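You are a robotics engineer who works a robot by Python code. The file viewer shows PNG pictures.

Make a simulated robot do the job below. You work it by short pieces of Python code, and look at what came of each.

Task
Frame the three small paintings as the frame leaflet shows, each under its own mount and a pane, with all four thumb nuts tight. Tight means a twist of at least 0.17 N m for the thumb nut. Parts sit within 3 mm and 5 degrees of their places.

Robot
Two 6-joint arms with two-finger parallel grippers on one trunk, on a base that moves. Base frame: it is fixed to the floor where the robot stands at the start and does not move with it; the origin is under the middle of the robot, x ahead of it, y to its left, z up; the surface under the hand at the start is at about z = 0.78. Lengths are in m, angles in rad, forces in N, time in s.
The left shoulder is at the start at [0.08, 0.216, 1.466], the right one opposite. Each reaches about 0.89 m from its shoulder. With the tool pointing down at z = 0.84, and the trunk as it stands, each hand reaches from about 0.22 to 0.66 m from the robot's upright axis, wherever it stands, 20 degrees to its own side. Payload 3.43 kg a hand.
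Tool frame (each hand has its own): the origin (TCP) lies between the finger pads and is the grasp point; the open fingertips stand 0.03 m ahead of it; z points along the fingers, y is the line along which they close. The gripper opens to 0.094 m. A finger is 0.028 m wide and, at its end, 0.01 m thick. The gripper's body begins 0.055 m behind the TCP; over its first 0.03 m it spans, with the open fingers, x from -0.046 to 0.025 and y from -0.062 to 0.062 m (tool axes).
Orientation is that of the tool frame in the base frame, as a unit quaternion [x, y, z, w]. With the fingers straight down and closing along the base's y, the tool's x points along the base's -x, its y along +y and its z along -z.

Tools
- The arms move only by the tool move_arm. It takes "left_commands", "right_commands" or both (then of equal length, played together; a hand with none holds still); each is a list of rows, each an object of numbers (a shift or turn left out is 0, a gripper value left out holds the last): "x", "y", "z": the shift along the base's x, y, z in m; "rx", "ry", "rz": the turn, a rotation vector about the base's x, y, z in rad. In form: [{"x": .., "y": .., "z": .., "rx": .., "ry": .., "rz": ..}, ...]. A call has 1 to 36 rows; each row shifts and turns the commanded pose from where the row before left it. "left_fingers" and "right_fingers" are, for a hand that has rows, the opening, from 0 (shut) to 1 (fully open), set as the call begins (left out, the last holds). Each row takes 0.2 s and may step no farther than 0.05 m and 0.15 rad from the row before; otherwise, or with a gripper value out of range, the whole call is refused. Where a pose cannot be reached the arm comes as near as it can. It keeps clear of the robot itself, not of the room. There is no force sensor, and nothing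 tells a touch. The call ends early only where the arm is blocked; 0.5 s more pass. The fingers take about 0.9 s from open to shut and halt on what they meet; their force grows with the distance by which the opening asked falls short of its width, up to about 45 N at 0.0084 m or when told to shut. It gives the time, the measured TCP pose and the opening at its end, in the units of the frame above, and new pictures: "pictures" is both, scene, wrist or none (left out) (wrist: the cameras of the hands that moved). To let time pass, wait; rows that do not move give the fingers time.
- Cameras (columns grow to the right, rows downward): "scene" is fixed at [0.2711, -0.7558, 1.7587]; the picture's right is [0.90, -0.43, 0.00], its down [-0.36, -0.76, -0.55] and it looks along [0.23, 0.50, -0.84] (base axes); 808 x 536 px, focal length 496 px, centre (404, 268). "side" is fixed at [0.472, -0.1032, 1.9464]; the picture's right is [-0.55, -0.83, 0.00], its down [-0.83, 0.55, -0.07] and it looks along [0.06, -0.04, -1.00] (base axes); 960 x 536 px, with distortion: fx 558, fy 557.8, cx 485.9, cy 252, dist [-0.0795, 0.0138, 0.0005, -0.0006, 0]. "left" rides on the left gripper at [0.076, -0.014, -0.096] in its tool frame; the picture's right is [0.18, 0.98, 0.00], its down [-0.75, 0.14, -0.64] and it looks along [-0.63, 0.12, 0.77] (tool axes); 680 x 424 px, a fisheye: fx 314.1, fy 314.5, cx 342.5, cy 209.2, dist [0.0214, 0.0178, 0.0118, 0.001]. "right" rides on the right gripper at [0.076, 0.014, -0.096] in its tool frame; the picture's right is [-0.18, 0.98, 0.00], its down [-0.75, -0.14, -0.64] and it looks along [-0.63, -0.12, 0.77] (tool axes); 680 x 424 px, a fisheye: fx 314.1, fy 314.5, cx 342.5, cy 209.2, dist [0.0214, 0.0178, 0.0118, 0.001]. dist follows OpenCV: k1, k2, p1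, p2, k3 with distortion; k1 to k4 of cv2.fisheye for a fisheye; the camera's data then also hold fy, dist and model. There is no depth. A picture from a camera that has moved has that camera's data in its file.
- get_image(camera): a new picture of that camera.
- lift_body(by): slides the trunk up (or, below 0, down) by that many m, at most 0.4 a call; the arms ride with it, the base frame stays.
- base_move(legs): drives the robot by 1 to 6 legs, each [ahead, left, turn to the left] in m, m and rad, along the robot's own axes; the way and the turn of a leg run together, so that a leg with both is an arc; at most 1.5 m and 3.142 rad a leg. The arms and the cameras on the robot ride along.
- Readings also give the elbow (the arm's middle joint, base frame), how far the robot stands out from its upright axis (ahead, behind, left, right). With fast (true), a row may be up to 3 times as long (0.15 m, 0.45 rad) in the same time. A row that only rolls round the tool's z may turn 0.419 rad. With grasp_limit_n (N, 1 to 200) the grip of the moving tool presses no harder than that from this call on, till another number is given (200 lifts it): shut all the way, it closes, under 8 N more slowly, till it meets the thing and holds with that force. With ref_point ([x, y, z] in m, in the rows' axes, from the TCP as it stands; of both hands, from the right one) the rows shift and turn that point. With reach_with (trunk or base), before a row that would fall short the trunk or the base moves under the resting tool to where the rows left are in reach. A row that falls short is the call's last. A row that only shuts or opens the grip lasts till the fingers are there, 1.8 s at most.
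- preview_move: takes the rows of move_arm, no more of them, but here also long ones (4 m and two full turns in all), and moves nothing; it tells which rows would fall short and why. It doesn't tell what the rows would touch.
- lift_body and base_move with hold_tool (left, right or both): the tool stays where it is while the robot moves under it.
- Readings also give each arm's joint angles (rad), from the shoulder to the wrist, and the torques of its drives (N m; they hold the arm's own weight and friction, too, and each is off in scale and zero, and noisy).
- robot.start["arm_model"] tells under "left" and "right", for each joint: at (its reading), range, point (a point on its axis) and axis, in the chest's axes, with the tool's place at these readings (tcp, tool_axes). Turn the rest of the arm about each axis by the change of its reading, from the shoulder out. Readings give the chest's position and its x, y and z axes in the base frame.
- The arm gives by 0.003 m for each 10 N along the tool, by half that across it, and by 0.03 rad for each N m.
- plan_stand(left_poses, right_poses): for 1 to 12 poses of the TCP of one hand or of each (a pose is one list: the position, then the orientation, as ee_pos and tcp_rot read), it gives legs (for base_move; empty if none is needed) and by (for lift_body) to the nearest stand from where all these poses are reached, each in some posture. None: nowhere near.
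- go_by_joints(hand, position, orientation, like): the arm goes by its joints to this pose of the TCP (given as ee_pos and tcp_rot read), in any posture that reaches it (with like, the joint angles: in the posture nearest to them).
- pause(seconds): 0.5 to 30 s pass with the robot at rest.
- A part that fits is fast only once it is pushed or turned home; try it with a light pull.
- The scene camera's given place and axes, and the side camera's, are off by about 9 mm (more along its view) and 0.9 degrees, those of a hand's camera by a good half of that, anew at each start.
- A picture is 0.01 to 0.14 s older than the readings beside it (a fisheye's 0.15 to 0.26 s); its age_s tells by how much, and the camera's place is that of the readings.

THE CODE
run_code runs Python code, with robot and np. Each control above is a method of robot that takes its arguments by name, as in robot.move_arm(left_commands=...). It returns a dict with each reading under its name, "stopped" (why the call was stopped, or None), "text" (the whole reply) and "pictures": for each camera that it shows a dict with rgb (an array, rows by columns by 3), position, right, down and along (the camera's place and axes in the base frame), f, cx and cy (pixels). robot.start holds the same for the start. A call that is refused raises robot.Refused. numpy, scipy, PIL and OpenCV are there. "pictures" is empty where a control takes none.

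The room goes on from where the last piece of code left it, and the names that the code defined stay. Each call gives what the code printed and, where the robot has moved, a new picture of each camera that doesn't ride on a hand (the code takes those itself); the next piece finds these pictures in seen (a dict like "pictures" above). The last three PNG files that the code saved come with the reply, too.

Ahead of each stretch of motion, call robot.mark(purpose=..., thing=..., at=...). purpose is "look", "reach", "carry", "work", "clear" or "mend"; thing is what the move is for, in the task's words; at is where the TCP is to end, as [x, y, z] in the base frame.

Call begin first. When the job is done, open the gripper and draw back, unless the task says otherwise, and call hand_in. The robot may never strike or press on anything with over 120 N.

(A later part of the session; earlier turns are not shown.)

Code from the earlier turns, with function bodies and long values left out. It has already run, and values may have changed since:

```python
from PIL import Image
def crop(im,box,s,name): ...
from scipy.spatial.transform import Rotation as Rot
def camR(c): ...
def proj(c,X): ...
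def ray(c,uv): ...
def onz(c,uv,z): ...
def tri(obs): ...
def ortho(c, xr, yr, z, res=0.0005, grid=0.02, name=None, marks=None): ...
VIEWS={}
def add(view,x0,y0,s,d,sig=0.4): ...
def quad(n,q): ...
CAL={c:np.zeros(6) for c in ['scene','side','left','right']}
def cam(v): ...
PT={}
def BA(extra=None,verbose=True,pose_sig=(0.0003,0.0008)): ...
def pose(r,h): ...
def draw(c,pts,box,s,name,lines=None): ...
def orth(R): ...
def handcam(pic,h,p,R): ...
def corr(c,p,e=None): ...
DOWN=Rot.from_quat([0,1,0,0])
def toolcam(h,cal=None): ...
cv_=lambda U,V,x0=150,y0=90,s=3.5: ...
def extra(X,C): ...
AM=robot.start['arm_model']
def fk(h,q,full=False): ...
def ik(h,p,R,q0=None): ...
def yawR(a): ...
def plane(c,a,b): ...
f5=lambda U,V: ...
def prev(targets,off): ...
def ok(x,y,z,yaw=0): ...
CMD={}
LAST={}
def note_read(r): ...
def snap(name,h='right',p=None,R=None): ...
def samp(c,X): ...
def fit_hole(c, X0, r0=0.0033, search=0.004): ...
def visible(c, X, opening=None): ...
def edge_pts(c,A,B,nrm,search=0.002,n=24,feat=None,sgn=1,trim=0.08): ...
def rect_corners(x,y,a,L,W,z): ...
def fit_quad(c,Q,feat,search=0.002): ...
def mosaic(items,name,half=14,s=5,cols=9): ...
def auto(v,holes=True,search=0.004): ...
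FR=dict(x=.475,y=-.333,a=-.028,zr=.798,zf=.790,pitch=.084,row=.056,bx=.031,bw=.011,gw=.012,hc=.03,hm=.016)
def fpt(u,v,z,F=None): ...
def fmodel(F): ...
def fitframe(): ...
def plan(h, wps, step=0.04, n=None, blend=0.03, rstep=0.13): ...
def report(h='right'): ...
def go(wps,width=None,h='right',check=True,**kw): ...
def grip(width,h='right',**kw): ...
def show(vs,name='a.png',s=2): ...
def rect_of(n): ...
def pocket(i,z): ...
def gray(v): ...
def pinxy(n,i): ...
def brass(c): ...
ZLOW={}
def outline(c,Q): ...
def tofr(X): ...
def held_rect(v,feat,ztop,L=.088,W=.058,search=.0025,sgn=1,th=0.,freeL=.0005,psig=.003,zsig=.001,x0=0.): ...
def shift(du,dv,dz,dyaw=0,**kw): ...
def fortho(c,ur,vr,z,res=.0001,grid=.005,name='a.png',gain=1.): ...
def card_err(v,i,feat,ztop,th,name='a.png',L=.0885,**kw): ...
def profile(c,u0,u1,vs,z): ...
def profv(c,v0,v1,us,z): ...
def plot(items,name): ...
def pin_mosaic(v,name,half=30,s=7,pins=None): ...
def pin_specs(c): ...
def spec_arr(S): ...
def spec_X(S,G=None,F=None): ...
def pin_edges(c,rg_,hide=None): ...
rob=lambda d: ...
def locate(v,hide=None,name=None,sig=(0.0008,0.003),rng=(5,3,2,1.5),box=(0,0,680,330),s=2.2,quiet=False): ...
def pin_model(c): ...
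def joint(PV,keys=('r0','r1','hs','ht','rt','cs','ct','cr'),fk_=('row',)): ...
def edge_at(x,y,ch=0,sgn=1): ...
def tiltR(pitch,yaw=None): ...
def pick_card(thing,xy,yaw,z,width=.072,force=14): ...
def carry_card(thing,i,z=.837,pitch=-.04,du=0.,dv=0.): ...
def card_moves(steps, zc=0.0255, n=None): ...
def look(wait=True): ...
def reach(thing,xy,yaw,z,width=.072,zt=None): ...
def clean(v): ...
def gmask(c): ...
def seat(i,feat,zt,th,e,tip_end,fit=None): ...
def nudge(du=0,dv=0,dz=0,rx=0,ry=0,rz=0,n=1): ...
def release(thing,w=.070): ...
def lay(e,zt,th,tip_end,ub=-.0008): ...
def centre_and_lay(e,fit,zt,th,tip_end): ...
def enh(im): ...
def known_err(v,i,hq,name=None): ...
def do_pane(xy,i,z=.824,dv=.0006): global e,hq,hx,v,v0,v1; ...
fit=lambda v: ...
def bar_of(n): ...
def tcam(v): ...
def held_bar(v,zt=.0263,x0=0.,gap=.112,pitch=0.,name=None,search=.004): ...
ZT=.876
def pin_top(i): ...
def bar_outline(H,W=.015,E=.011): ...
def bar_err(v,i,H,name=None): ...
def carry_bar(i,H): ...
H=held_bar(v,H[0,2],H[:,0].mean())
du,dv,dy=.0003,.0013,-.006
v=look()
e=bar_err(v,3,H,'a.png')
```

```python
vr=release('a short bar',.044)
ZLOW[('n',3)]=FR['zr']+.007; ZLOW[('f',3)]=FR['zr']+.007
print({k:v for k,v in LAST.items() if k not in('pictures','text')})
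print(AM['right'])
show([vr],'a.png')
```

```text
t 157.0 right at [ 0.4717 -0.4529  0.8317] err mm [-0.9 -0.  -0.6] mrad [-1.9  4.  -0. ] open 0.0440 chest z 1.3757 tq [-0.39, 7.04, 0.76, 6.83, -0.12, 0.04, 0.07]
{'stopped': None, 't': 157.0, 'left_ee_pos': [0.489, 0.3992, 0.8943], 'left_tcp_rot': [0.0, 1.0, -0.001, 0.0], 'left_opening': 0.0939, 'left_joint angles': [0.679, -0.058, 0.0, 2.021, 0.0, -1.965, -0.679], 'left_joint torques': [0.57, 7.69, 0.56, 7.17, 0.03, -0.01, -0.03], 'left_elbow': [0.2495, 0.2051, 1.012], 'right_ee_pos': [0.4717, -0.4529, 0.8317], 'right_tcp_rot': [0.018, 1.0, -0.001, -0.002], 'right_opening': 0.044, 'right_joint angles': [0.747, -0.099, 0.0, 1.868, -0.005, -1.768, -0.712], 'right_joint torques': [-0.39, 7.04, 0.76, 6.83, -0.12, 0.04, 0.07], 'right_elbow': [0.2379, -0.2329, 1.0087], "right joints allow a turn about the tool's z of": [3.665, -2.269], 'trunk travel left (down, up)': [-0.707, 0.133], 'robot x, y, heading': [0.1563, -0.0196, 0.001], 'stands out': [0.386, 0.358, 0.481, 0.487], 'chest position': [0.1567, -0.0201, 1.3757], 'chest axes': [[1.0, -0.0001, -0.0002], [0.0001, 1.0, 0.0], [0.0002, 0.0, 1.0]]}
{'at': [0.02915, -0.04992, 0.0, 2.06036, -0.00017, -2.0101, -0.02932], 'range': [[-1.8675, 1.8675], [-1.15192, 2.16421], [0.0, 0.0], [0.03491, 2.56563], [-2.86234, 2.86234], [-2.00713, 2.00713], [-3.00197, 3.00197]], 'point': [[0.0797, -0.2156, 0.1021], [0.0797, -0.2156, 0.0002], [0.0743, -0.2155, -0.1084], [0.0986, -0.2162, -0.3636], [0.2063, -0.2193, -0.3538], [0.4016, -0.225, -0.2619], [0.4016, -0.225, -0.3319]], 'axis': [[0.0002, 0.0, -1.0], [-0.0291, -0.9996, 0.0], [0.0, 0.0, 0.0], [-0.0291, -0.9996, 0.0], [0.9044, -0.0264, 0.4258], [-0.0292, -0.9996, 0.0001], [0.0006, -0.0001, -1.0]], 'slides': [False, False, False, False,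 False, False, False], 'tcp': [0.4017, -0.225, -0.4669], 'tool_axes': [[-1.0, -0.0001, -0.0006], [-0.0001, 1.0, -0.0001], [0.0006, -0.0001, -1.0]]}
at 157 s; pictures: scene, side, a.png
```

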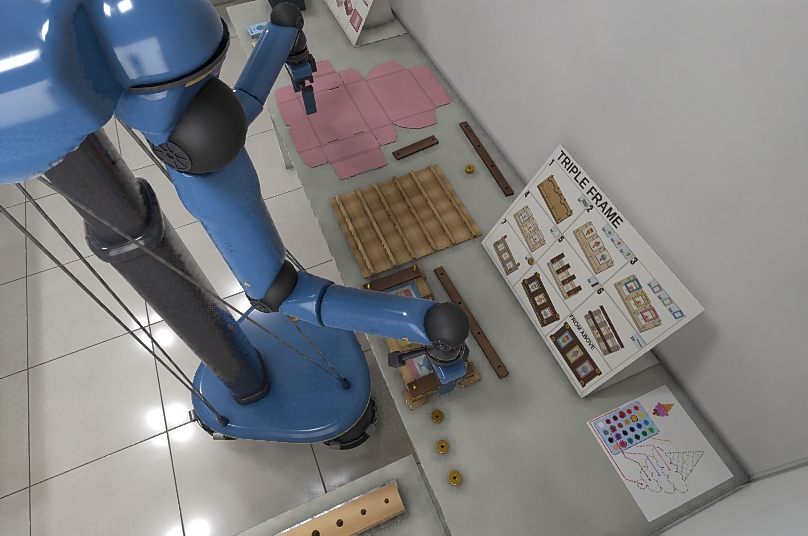

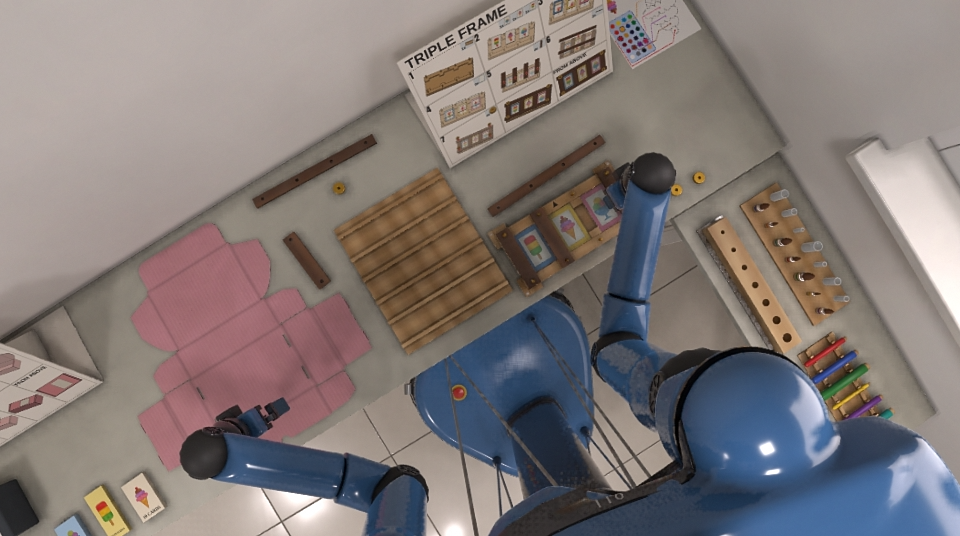

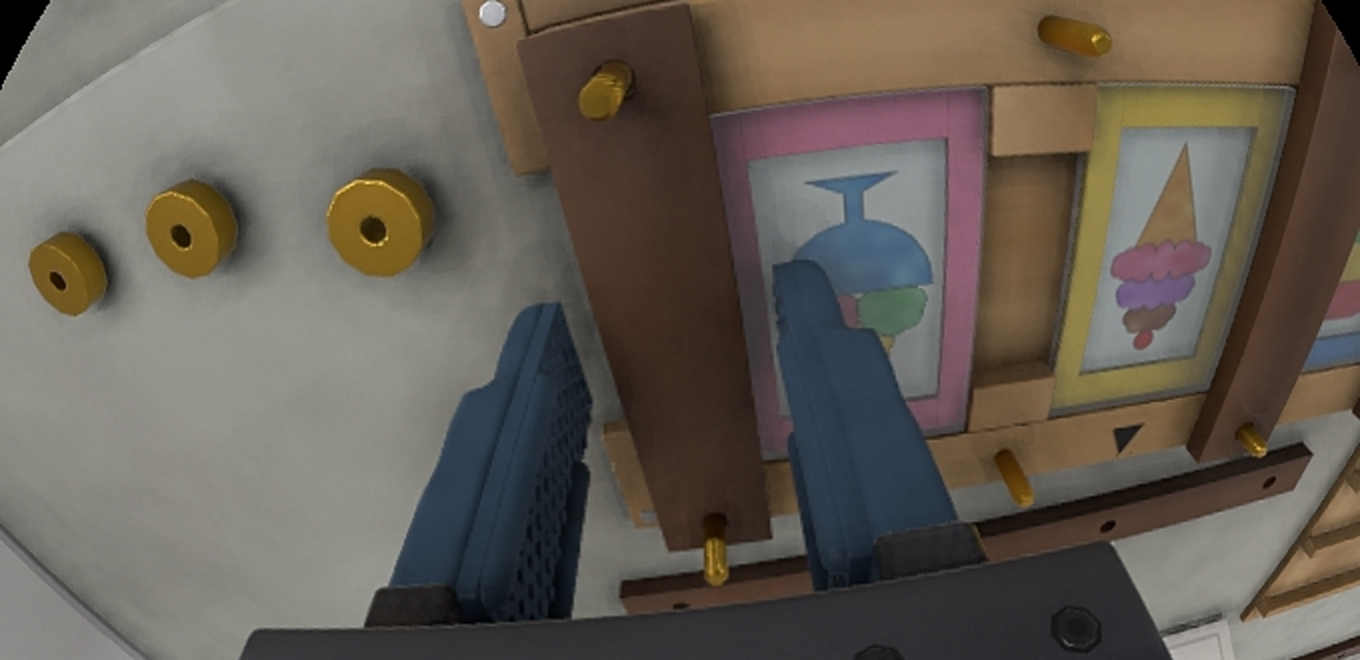

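```python
c=tcam(vr)
Image.fromarray(np.clip(VIEWS[vr][0]['rgb']*1.6,0,255).astype(np.uint8)).resize((1360,848),Image.LANCZOS).save('a.png')
sc=robot.get_image(camera='scene')['pictures']['scene']; sd=robot.get_image(camera='side')['pictures']['side']
Image.fromarray(sc['rgb']).crop((250,0,560,220)).resize((1550,1100),Image.LANCZOS).save('b.png')
Image.fromarray(sd['rgb']).crop((160,90,440,480)).resize((1120,1560),Image.LANCZOS).save('c.png')
```

```text
at 157 s; pictures: a.png, b.png, c.png
```

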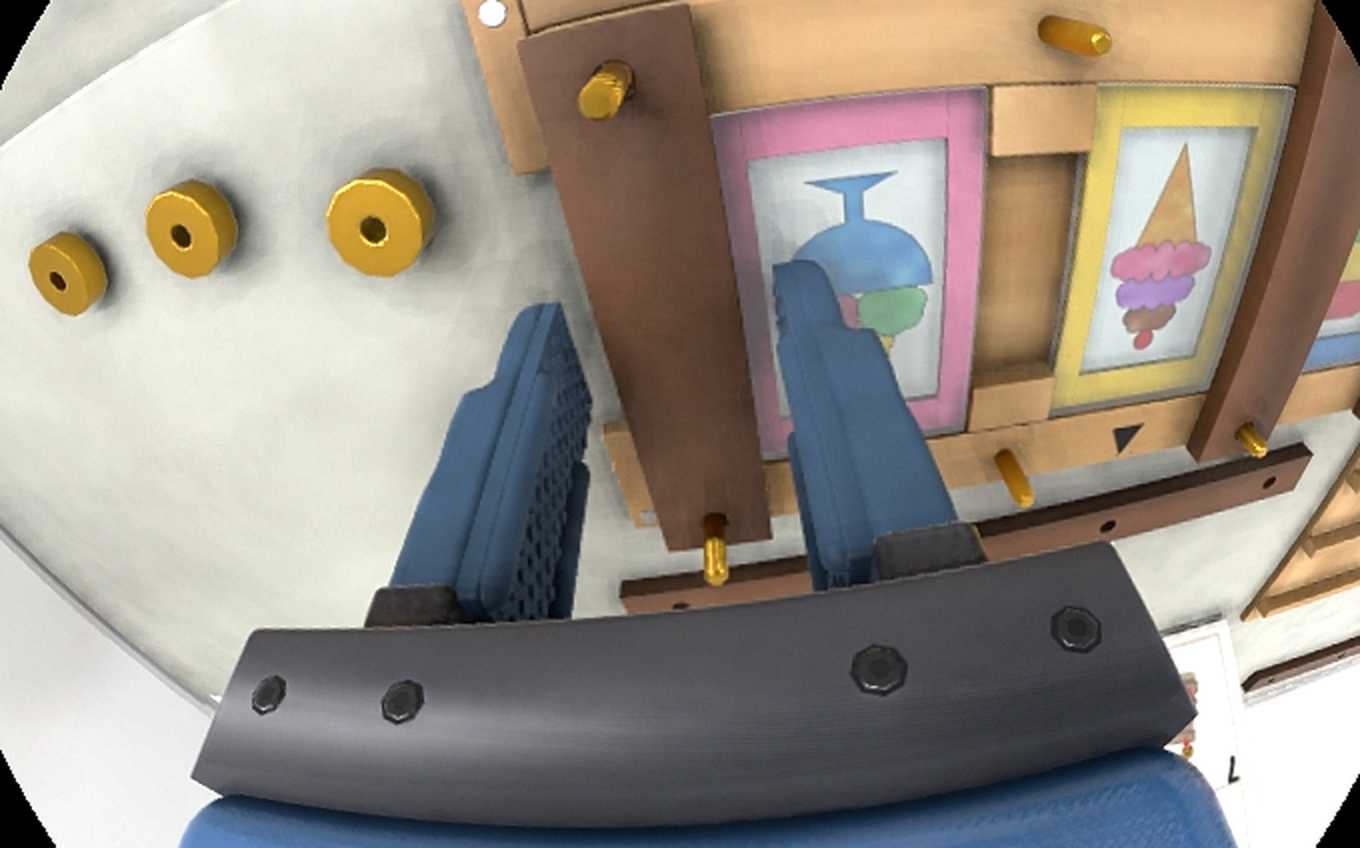

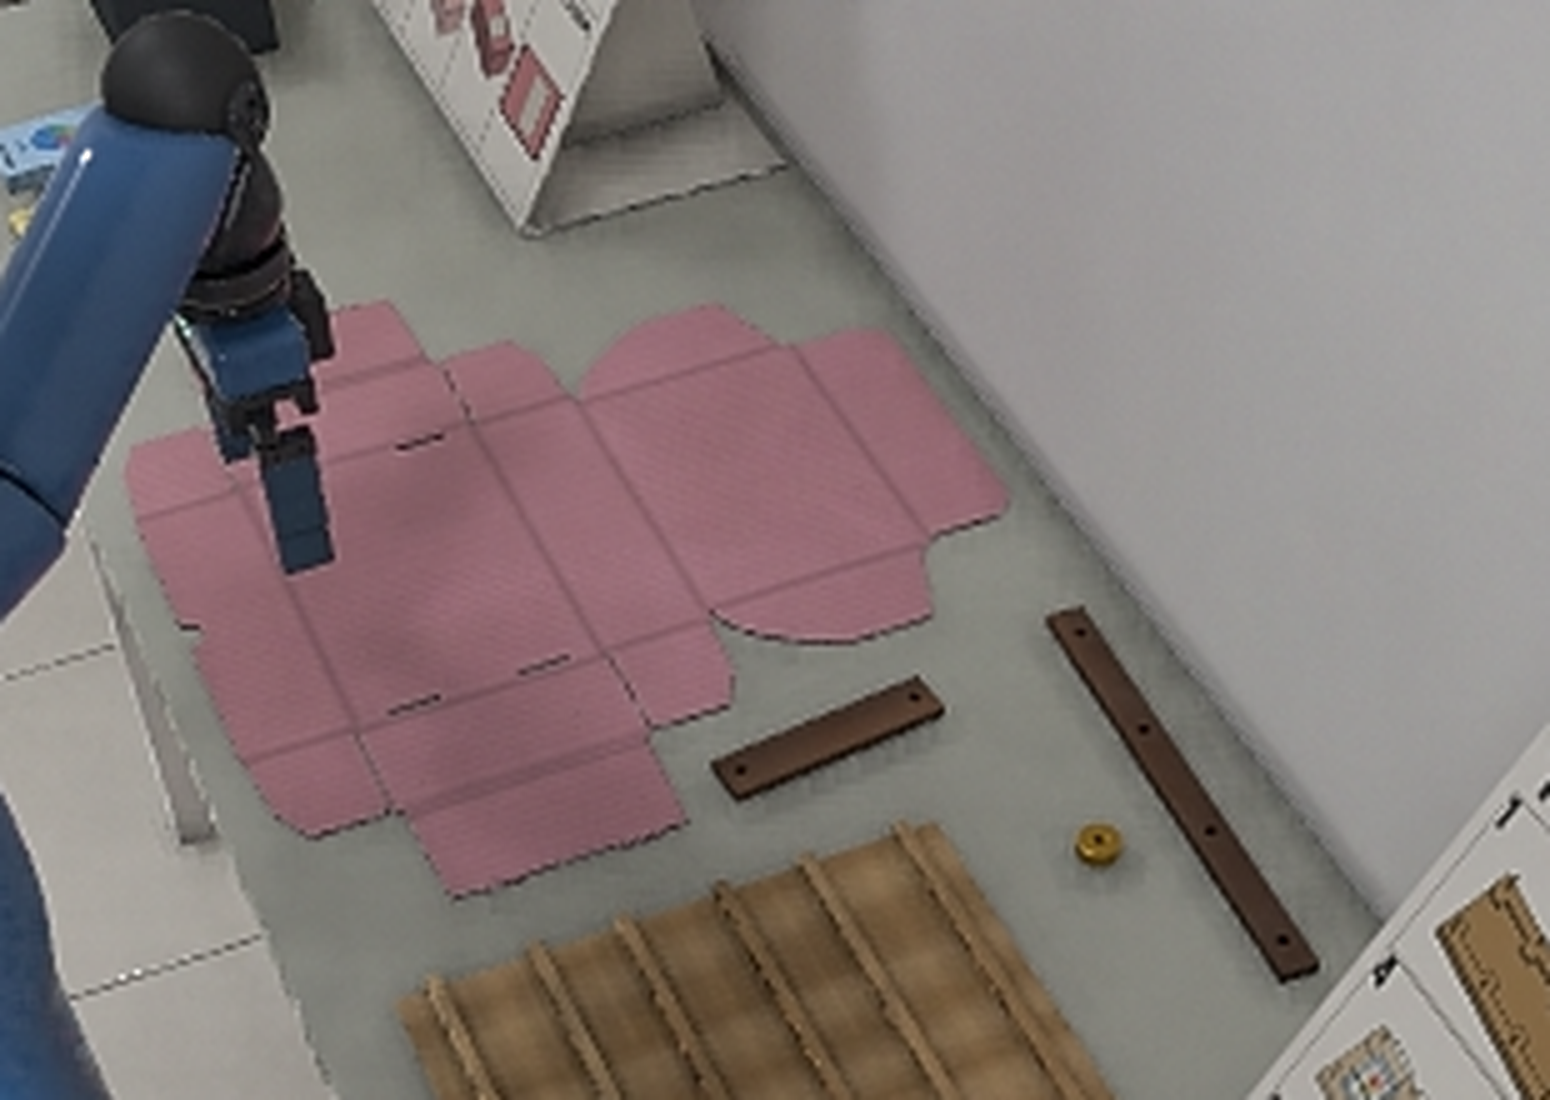

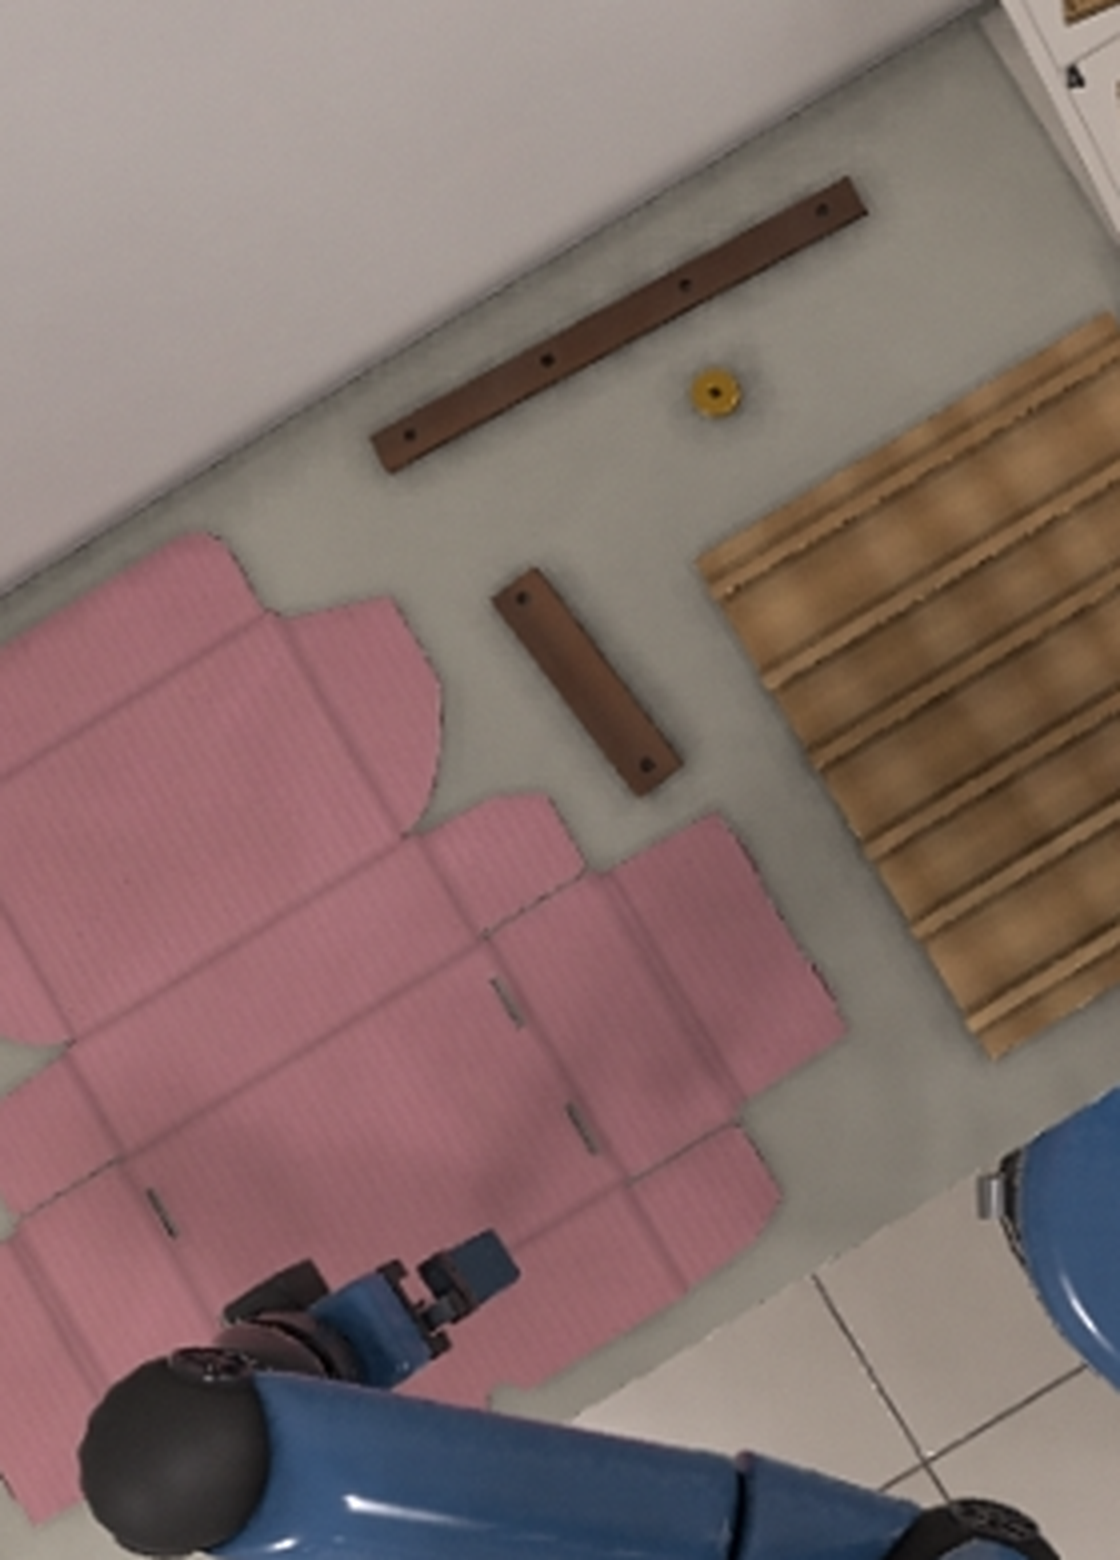

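```python
c=tcam(vr)
def onx(c,uv,x):
    d=ray(c,uv); t=(x-c['position'][0])/d[:,0]; return c['position']+d*t[:,None]
px=(np.array([(250,632),(1112,543),(192,778),(1196,712),(215,800),(1180,755),(182,846),(1235,846)])+.5)/2-.5
for x in (.025,.022,.02): print(x,np.round(onx(c,px,x)*1e3,1).tolist())
S=corr(sd,CAL['side']); C_=corr(sc,CAL['scene'])
w=(np.array([(20,592),(200,478),(400,358),(600,232),(800,110),(950,20)])+.5)/4-.5+[160,90]
print(np.round(onz(S,w,.7787),4))
w=(np.array([(800,160),(900,275),(1000,400),(1100,530),(1200,665),(1300,805),(1380,915)])+.5)/5-.5+[250,0]
print(np.round(onz(C_,w,.7787),4))
ortho(S,(.78,.98),(-.14,.26),.7787,res=.0003,grid=.02,name='a.png')
ortho(C_,(.78,.98),(-.14,.26),.7787,res=.0003,grid=.02,name='b.png')
```

```text
0.025 [[25.0, -44.4, -55.4], [25.0, 45.6, -55.4], [25.0, -43.8, -73.2], [25.0, 45.4, -72.7], [25.0, -39.3, -74.9], [25.0, 42.5, -75.5], [25.0, -41.5, -79.9], [25.0, 43.8, -82.9]]
0.022 [[22.0, -48.2, -53.5], [22.0, 47.7, -53.4], [22.0, -47.5, -72.4], [22.0, 47.5, -71.8], [22.0, -42.8, -74.2], [22.0, 44.4, -74.8], [22.0, -45.1, -79.5], [22.0, 45.8, -82.8]]
0.02 [[20.0, -50.7, -52.2], [20.0, 49.0, -52.1], [20.0, -50.0, -71.9], [20.0, 48.8, -71.3], [20.0, -45.1, -73.8], [20.0, 45.6, -74.4], [20.0, -47.5, -79.3], [20.0, 47.1, -82.6]]
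[[ 0.9365  0.4147  0.7787]
 [ 0.9341  0.2977  0.7787]
 [ 0.929   0.1707  0.7787]
 [ 0.9274  0.0425  0.7787]
 [ 0.9246 -0.0847  0.7787]
 [ 0.9223 -0.1802  0.7787]]
[[ 0.949   0.6901  0.7787]
 [ 0.9516  0.5439  0.7787]
 [ 0.9494  0.401   0.7787]
 [ 0.9452  0.2662  0.7787]
 [ 0.9392  0.1393  0.7787]
 [ 0.9317  0.0197  0.7787]
 [ 0.927  -0.0676  0.7787]]
at 157 s; pictures: a.png, b.png
```

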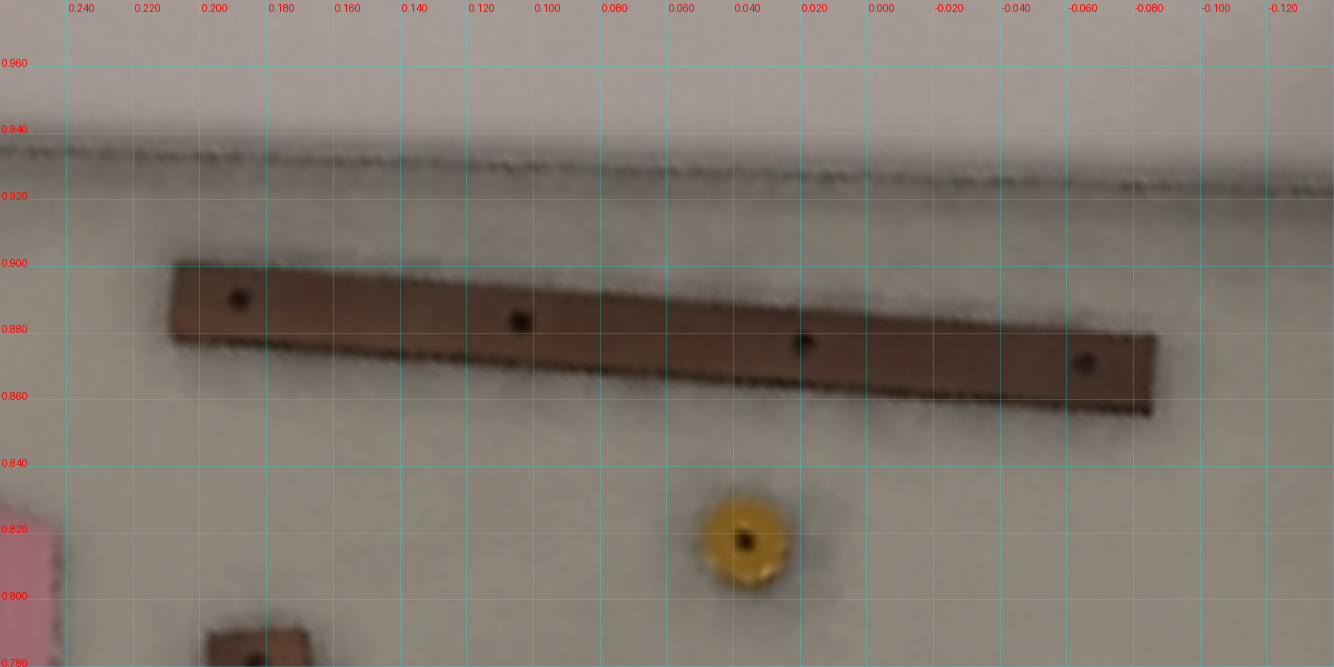

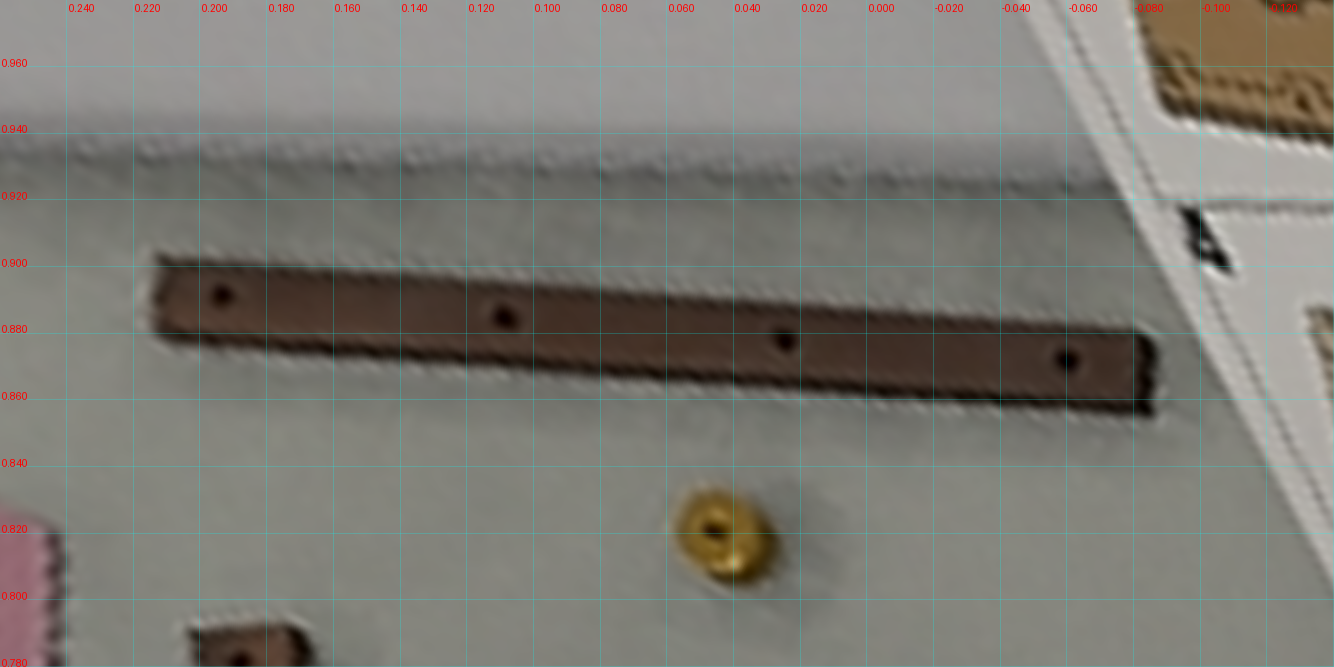

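```python
def railR(yaw,lean=0,sgn=1):
    # rail's cross direction has this yaw; lean>0 takes the wrist back from +x
    return Rot.from_rotvec([0,0,yaw])*Rot.from_rotvec([0,-lean,0])*Rot.from_rotvec([0,0,sgn*np.pi/2])*DOWN
BC=(PT['B0']+PT['B3'])/2; dB=PT['B0']-PT['B3']; yB=np.arctan2(dB[1],dB[0])-np.pi/2
AC=(PT['A0']+PT['A3'])/2; dA=PT['A0']-PT['A3']; yA=np.arctan2(dA[1],dA[0])-np.pi/2
print(BC,yB,AC,yA, railR(yB,.05).apply([0,0,1]))
T={'S4':([.7221,.1767,.8128],yawR(.081)),'S4u':([.7221,.1767,.876],yawR(.081)),'s2':(fpt(0,-.042,.832),tiltR(0)),'s2u':(fpt(0,-.042,.876),tiltR(0)),
'B':([BC[0]-.0015,BC[1],.8128],railR(yB,.05)),'Bu':([BC[0]-.02,BC[1],.86],railR(yB,.05)),'A':([AC[0],AC[1],.8128],railR(yA)),
'far':(fpt(.056,0,.839),railR(FR['a'])),'faru':(fpt(.056,0,.88),railR(FR['a'])),'near':(fpt(-.056,0,.839),railR(FR['a'])),'nearu':(fpt(-.056,0,.88),railR(FR['a'])),
'N4':([.8142,.0355,.8128],yawR(0)),'fr':(fpt(.056,-.126,.85),yawR(0)),'nr':(fpt(-.056,-.126,.85),yawR(0))}
for st in [(.22,.20,1.3755),(.22,.20,1.355),(.22,.21,1.335)]:
    print(st)
    for k,(p,R) in T.items():
        q,er=ik('right',np.array(p)-st,R,LAST['right_joint angles']); print('  ',k,np.round(q,2),'%.4f'%er)
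```

```text
[0.8776 0.0602 0.7859] -0.07432284155066271 [ 0.5949 -0.3541  0.7859] 0.01061011260554956 [ 0.0498 -0.0037 -0.9988]
(0.22, 0.2, 1.3755)
   S4 [-0.43  0.31  0.    1.3   0.   -1.61  0.35] 0.0000
   S4u [-0.43  0.31  0.    1.5   0.   -1.81  0.35] 0.0000
   s2 [ 1.11  0.11  0.    1.63 -0.   -1.74 -1.08] 0.0000
   s2u [ 1.11  0.13  0.    1.75 -0.   -1.88 -1.08] 0.0000
   B [-0.13  0.75  0.    0.56 -0.01 -1.26 -1.36] 0.0000
   Bu [-0.14  0.6   0.    0.99 -0.01 -1.54 -1.36] 0.0000
   A [ 0.85  0.26  0.    1.37 -0.   -1.63 -2.44] 0.0000
   far [ 0.94  0.1   0.    1.67 -0.   -1.77 -2.48] 0.0000
   faru [ 0.94  0.11  0.    1.78 -0.   -1.89 -2.48] 0.0000
   near [ 1.2  -0.06  0.    1.85 -0.   -1.79 -2.74] 0.0000
   nearu [ 1.2  -0.04  0.    1.96 -0.   -1.92 -2.74] 0.0000
   N4 [-0.1   0.49  0.    1.03 -0.   -1.51  0.1 ] 0.0000
   fr [ 1.09  0.41  0.    1.27 -0.   -1.68 -1.09] 0.0000
   nr [ 1.31  0.27  0.    1.47 -0.   -1.74 -1.31] 0.0000
(0.22, 0.2, 1.355)
   S4 [-0.43  0.31  0.    1.37  0.   -1.68  0.35] 0.0000
   S4u [-0.43  0.32  0.    1.55  0.   -1.87  0.35] 0.0000
   s2 [ 1.11  0.12  0.    1.69 -0.   -1.8  -1.08] 0.0000
   s2u [ 1.11  0.14  0.    1.8  -0.   -1.94 -1.08] 0.0000
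   B [-0.13  0.71  0.    0.71 -0.01 -1.37 -1.36] 0.0000
   Bu [-0.14  0.59  0.    1.06 -0.01 -1.6  -1.36] 0.0000
   A [ 0.85  0.26  0.    1.43 -0.   -1.7  -2.44] 0.0000
   far [ 0.94  0.11  0.    1.72 -0.   -1.83 -2.48] 0.0000
   faru [ 0.94  0.13  0.    1.83 -0.   -1.95 -2.48] 0.0000
   near [ 1.2  -0.05  0.    1.9  -0.   -1.85 -2.74] 0.0000
   nearu [ 1.2  -0.02  0.    2.01 -0.   -1.98 -2.74] 0.0000
   N4 [-0.1   0.48  0.    1.11 -0.   -1.59  0.1 ] 0.0000
   fr [ 1.09  0.41  0.    1.34 -0.   -1.74 -1.09] 0.0000
   nr [ 1.31  0.28  0.    1.53 -0.   -1.81 -1.31] 0.0000
(0.22, 0.21, 1.335)
   S4 [-0.41  0.3   0.    1.45  0.   -1.75  0.33] 0.0000
   S4u [-0.41  0.32  0.    1.61  0.   -1.93  0.33] 0.0000
   s2 [ 1.12  0.15  0.    1.71 -0.   -1.86 -1.09] 0.0000
   s2u [ 1.12  0.18  0.    1.82 -0.   -1.99 -1.09] 0.0000
   B [-0.12  0.68  0.    0.83 -0.01 -1.45 -1.38] 0.0000
   Bu [-0.12  0.59  0.    1.13 -0.01 -1.67 -1.38] 0.0000
   A [ 0.87  0.29  0.    1.46 -0.   -1.75 -2.45] 0.0000
   far [ 0.95  0.14  0.    1.75 -0.   -1.88 -2.49] 0.0000
   faru [ 0.95  0.16  0.    1.84 -0.   -2.01 -2.49] 0.0004
   near [ 1.21 -0.01  0.    1.93 -0.   -1.91 -2.75] 0.0000
   nearu [ 1.21  0.    0.    2.02 -0.   -2.01 -2.75] 0.0080
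   N4 [-0.08  0.47  0.    1.18 -0.   -1.65  0.08] 0.0000
   fr [ 1.1   0.44  0.    1.35 -0.   -1.79 -1.1 ] 0.0000
   nr [ 1.32  0.31  0.    1.54 -0.   -1.85 -1.32] 0.0000
at 157 s; pictures: none, as the robot has not moved
```

```python
off=np.array([.1563-.22,-.0196-.20,0])
def prev(seq,off=np.zeros(3)):
    p,R=CMD['right']; rows=[]
    for q,Q in seq:
        q=np.array(q)+off; rows.append(dict(zip(['x','y','z','rx','ry','rz'],map(float,np.r_[q-p,(Q*R.inv()).as_rotvec()])))); p,R=q,Q
    return robot.preview_move(right_commands=rows)['text']
up=(CMD['right'][0]+[0,0,.044]-off,CMD['right'][1])
print(prev([up,T['S4u'],T['S4'],T['S4u'],T['s2u'],T['s2'],T['s2u'],(T['A'][0]+np.array([0,0,.06]),T['A'][1]),T['A'],T['faru'],T['far'],T['faru']],off))
print(prev([up,T['faru'],([.62,-.05,.88],T['faru'][1]),T['Bu'],T['B'],T['Bu'],([.62,-.05,.88],T['faru'][1]),T['nearu'],T['near'],T['nearu'],T['N4'],T['fr'],T['nr']],off))
```

```text
every row is in reach
every row is in reach
at 157 s; pictures: scene, side
```

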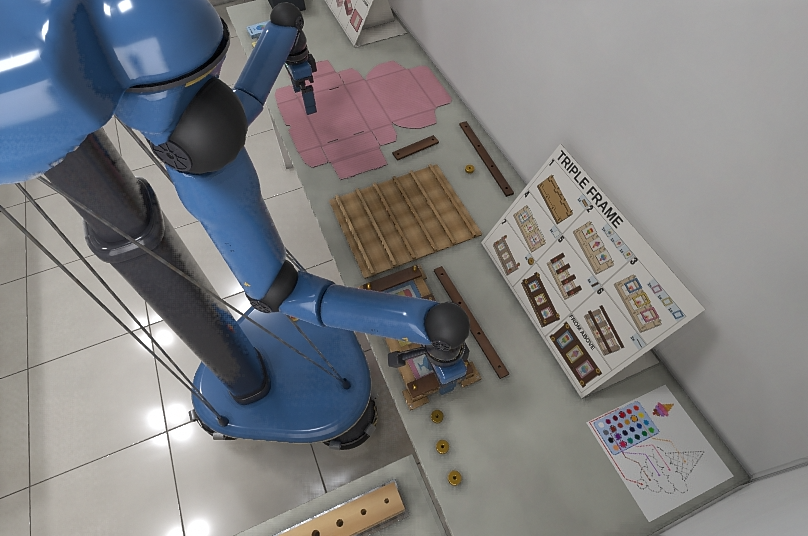

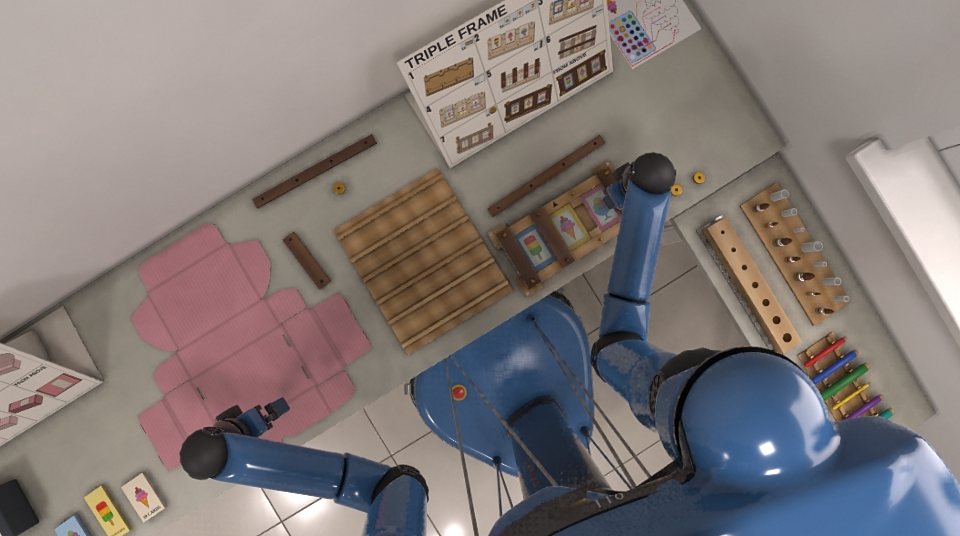

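```python
def drive(x,y):
    b=LAST['robot x, y, heading']; d=Rot.from_rotvec([0,0,-b[2]]).apply([x-b[0],y-b[1],0])
    r=robot.base_move(legs=[[float(d[0]),float(d[1]),0.]]); note_read(r); print(r['text'][:200]); print(LAST['robot x, y, heading'],LAST['chest position'])
    for h in('left','right'):
        print(h,'was',CMD[h][0],'reads',pose(LAST,h)[0],(pose(LAST,h)[1]*CMD[h][1].inv()).as_rotvec())
    return b,LAST['robot x, y, heading']
p,R=CMD['right']
robot.mark(purpose='reach',thing='a short bar',at=[.7221,.1767,.8128])
go([([p[0],p[1],ZT],None)])
b0,b1=drive(.22,.20)
for h in('left','right'):
    Q=Rot.from_rotvec([0,0,b1[2]-b0[2]]); p,R=CMD[h]
    CMD[h]=(Q.apply(p-[b0[0],b0[1],0])+[b1[0],b1[1],0],Q*R); report(h)
v=look(False); c=locate(v,None,'a.png')
```

```text
t 157.9 right at [ 0.4729 -0.4521  0.8754] err mm [ 0.3  0.8 -0.6] mrad [-1.9  4.  -0. ] open 0.0440 chest z 1.3757 tq [-0.74, 6.91, 0.92, 6.58, -0.03, 0.12, 0.1]
t: 160.2
left_ee_pos: [0.5523, 0.6217, 0.8946]
left_tcp_rot: [0.0, 1.0, -0.001, 0.0]
left_opening: 0.0939
left_joint angles: [0.679, -0.058, 0.0, 2.021, 0.0, -1.965, -0.679]
left_joint torques: [0.72,
[0.2228, 0.2034, -0.002] [0.221, 0.2025, 1.3755]
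left was [0.49  0.4   0.895] reads [0.5523 0.6217 0.8946] [-0.002  0.     0.   ]
right was [ 0.4726 -0.4529  0.876 ] reads [ 0.5378 -0.2302  0.8757] [-0.0019  0.004  -0.    ]
t 160.2 left at [0.5523 0.6217 0.8946] err mm [-5.5 -0.3 -0.4] mrad [-2.  0.  3.] open 0.0939 chest z 1.3755 tq [0.72, 7.7, 0.12, 6.94, 0.09, -0.06, -0.15]
t 160.2 right at [ 0.5378 -0.2302  0.8757] err mm [ 0.   0.6 -0.3] mrad [-1.9  4.   3. ] open 0.0440 chest z 1.3755 tq [-0.28, 7.06, 0.81, 6.94, -0.12, 0.06, 0.08]
r91 pins f0 f1 f2 f3 n2 n 158 mad 0.12 | tool-cmd mm [ 0.15 -0.2   0.72] mrad [1.3 3.8 7.4] sd [0.22 0.13 0.3  1.65 1.81 0.85]
at 160 s; pictures: scene, side, a.png
```

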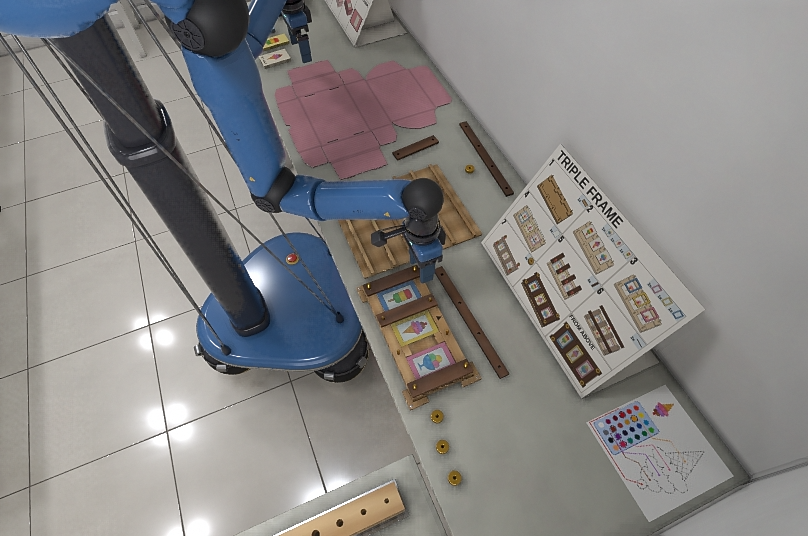

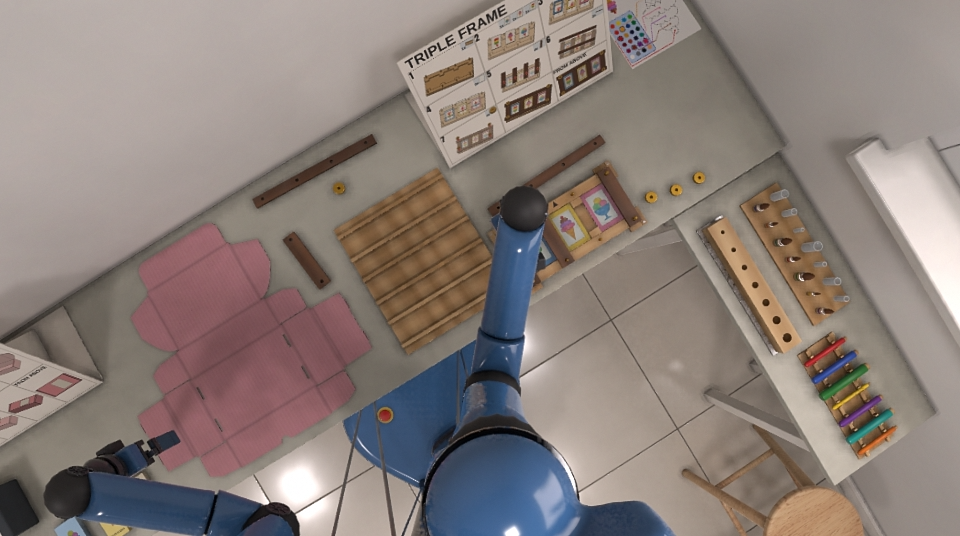

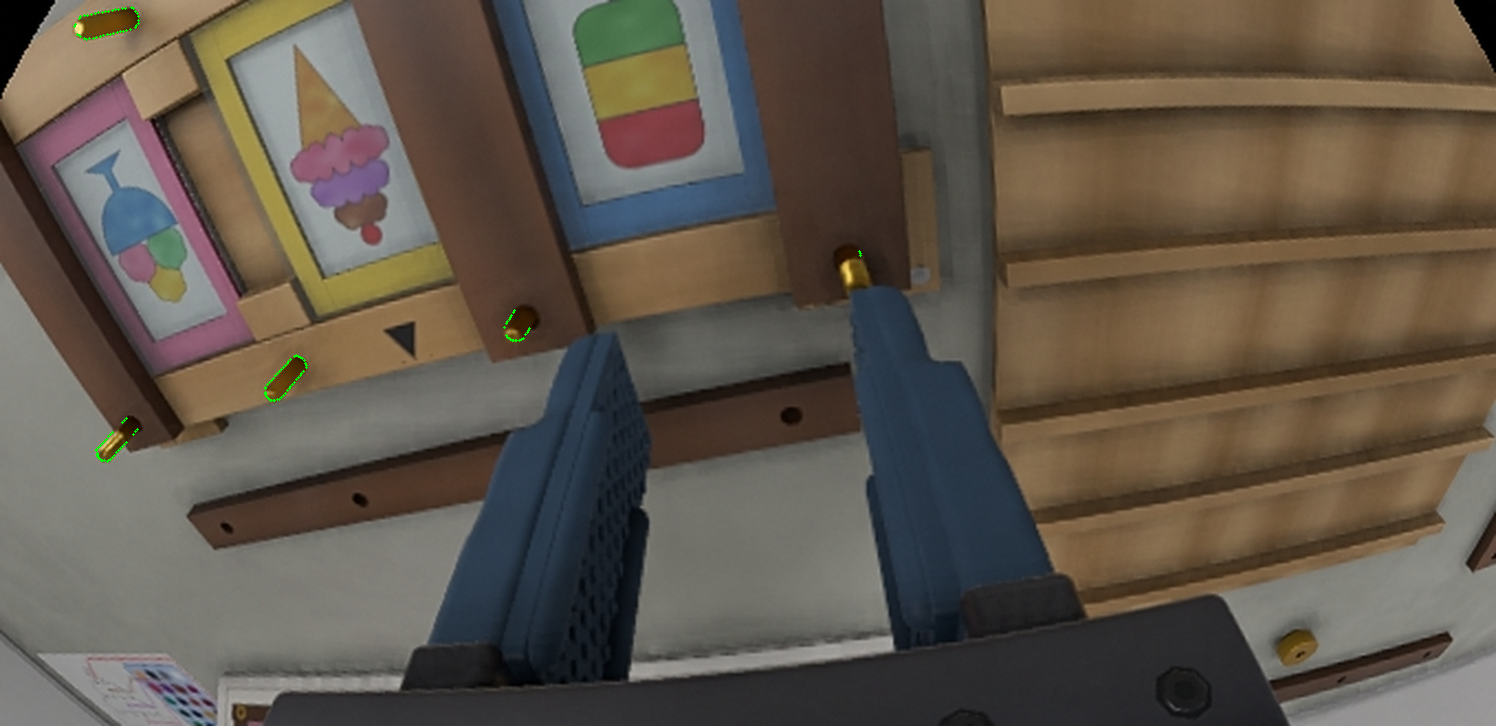

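```python
Q=Rot.from_rotvec([0,0,b0[2]-b1[2]])
CMD['right']=(np.array([.5380,-.2302,.876]),Q*CMD['right'][1]); CMD['left']=(np.array([.5533,.6222,.895]),Q*CMD['left'][1])
C,a=bar_of('S4'); robot.mark(purpose='reach',thing='a short bar',at=[C[0],C[1],.8134])
go([([C[0]+.001,C[1],ZT],yawR(a)),([C[0]+.001,C[1],.8140],None)],width=.046); v0=look()
H=held_bar(v0); show([v0],'a.png')
```

```text
t 163.5 right at [0.7223 0.177  0.8139] err mm [-0.8  0.3 -0.1] mrad [-4.1  1.8  0.9] open 0.0460 chest z 1.3756 tq [0.02, 13.39, 0.65, 7.24, -0.01, 0.03, 0.04]
bar holes in tool mm [[55.26, 0.28, 28.66], [-56.74, -0.13, 28.66]] r [np.float64(3.7), np.float64(3.48)] res [0.2, 0.14]
at 164 s; pictures: scene, side, a.png
```

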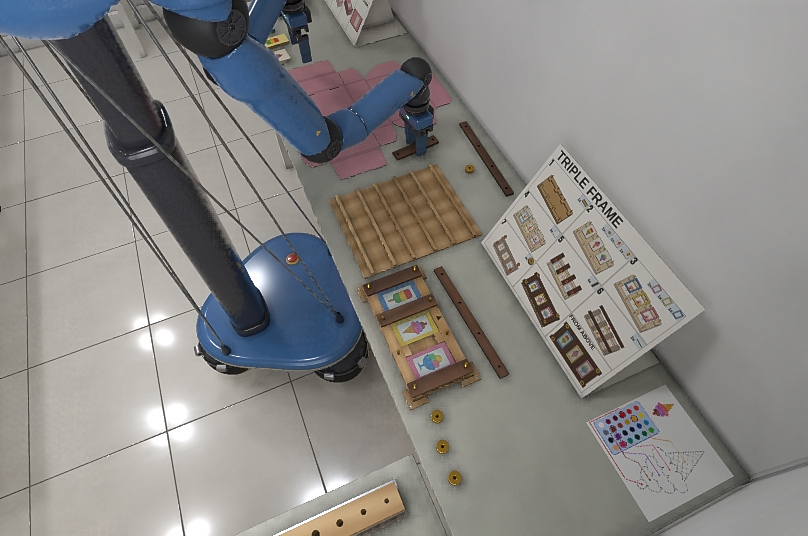

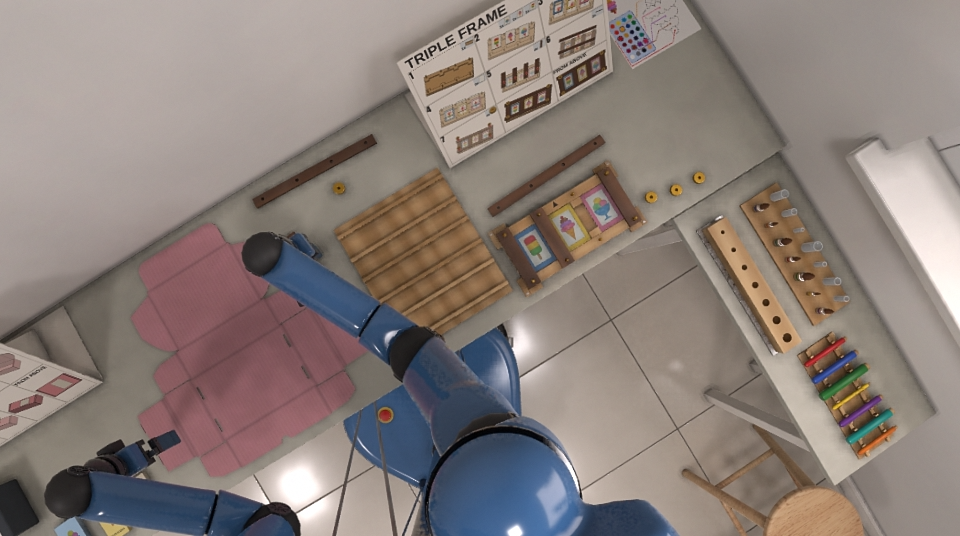

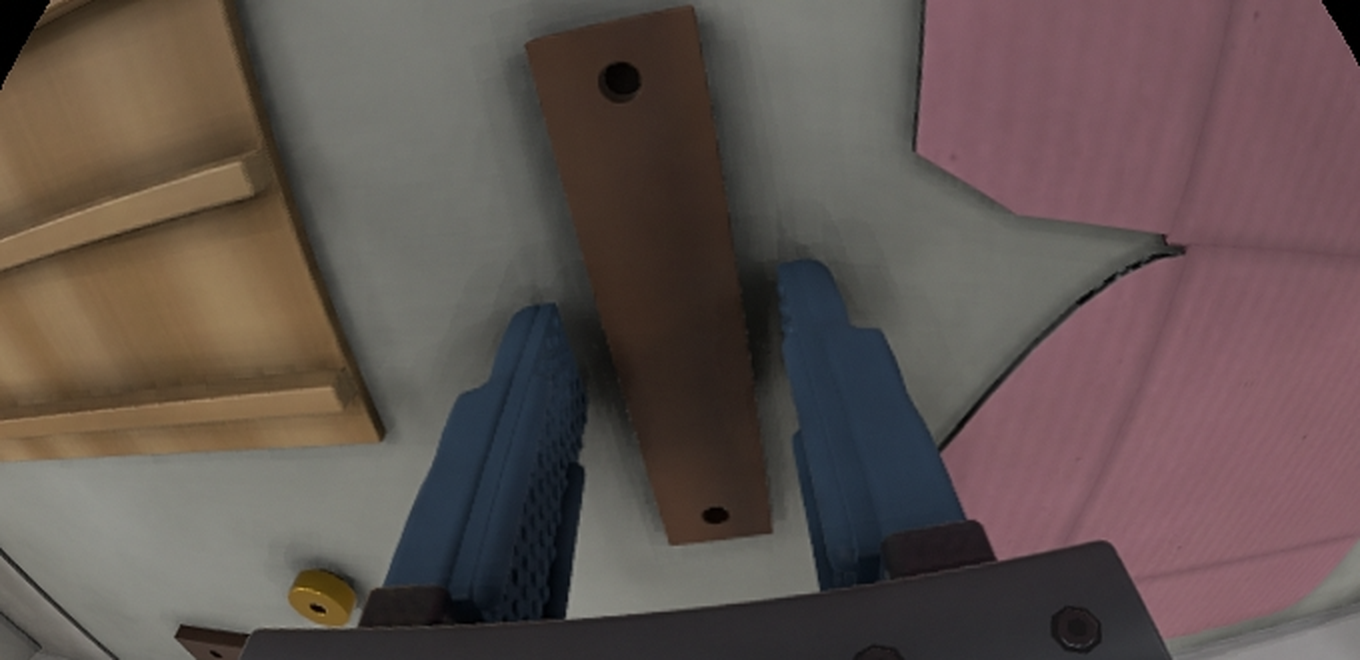

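```python
p,R=CMD['right']
go([(p+[0,0,-.0021],R)],n=1,check=False); grip(0,grasp_limit_n=25)
v1=look(False); H=held_bar(v1,.0265,H[:,0].mean())
assert .027<LAST['right_opening']<.031 and H[0,2]<.028
v=carry_bar(2,H); H=held_bar(v,H[0,2],H[:,0].mean()); e=bar_err(v,2,H,'a.png'); print(e)
```

```text
t 164.5 right at [0.7223 0.1765 0.8125] err mm [-0.8 -0.2  0.6] mrad [-4.1  1.8  0.9] open 0.0460 chest z 1.3739 tq [-0.2, 14.06, 0.7, 7.05, -0.05, 0.11, 0.06]
t 165.9 right at [0.7218 0.1764 0.8121] err mm [-1.3 -0.3  0.2] mrad [-4.1  1.8  0.9] open 0.0290 chest z 1.3739 tq [-0.34, 13.55, 0.85, 7.23, -0.06, 0.15, 0.08]
bar holes in tool mm [[55.48, -0.47, 25.71], [-56.52, -0.45, 25.71]] r [np.float64(3.69), np.float64(3.51)] res [0.12, 0.11]
t 170.4 right at [ 0.4719 -0.3705  0.8537] err mm [-2.6 -0.3  0.7] mrad [-8.   2.1  6. ] open 0.0290 chest z 1.3740 tq [-0.26, 11.15, 0.67, 6.75, -0.08, 0.16, 0.11]
bar holes in tool mm [[55.52, -0.39, 25.59], [-56.48, -0.38, 25.59]] r [np.float64(3.79), np.float64(3.47)] res [0.12, 0.14]
r94 pins f0 f1 f3 n0 n1 n3 n 142 mad 0.31 | tool-cmd mm [-1.32 -0.5  -0.97] mrad [-9.7  3.1  5.2] sd [0.07 0.12 0.09 1.2  1.48 0.41]
holes off the pins (u,v, bottom z): near [ -0.93  -0.74 819.61] far [ -0.93  -0.14 819.3 ]
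[-0.0009 -0.0004  0.8195  0.0054]
at 171 s; pictures: scene, side, a.png
```

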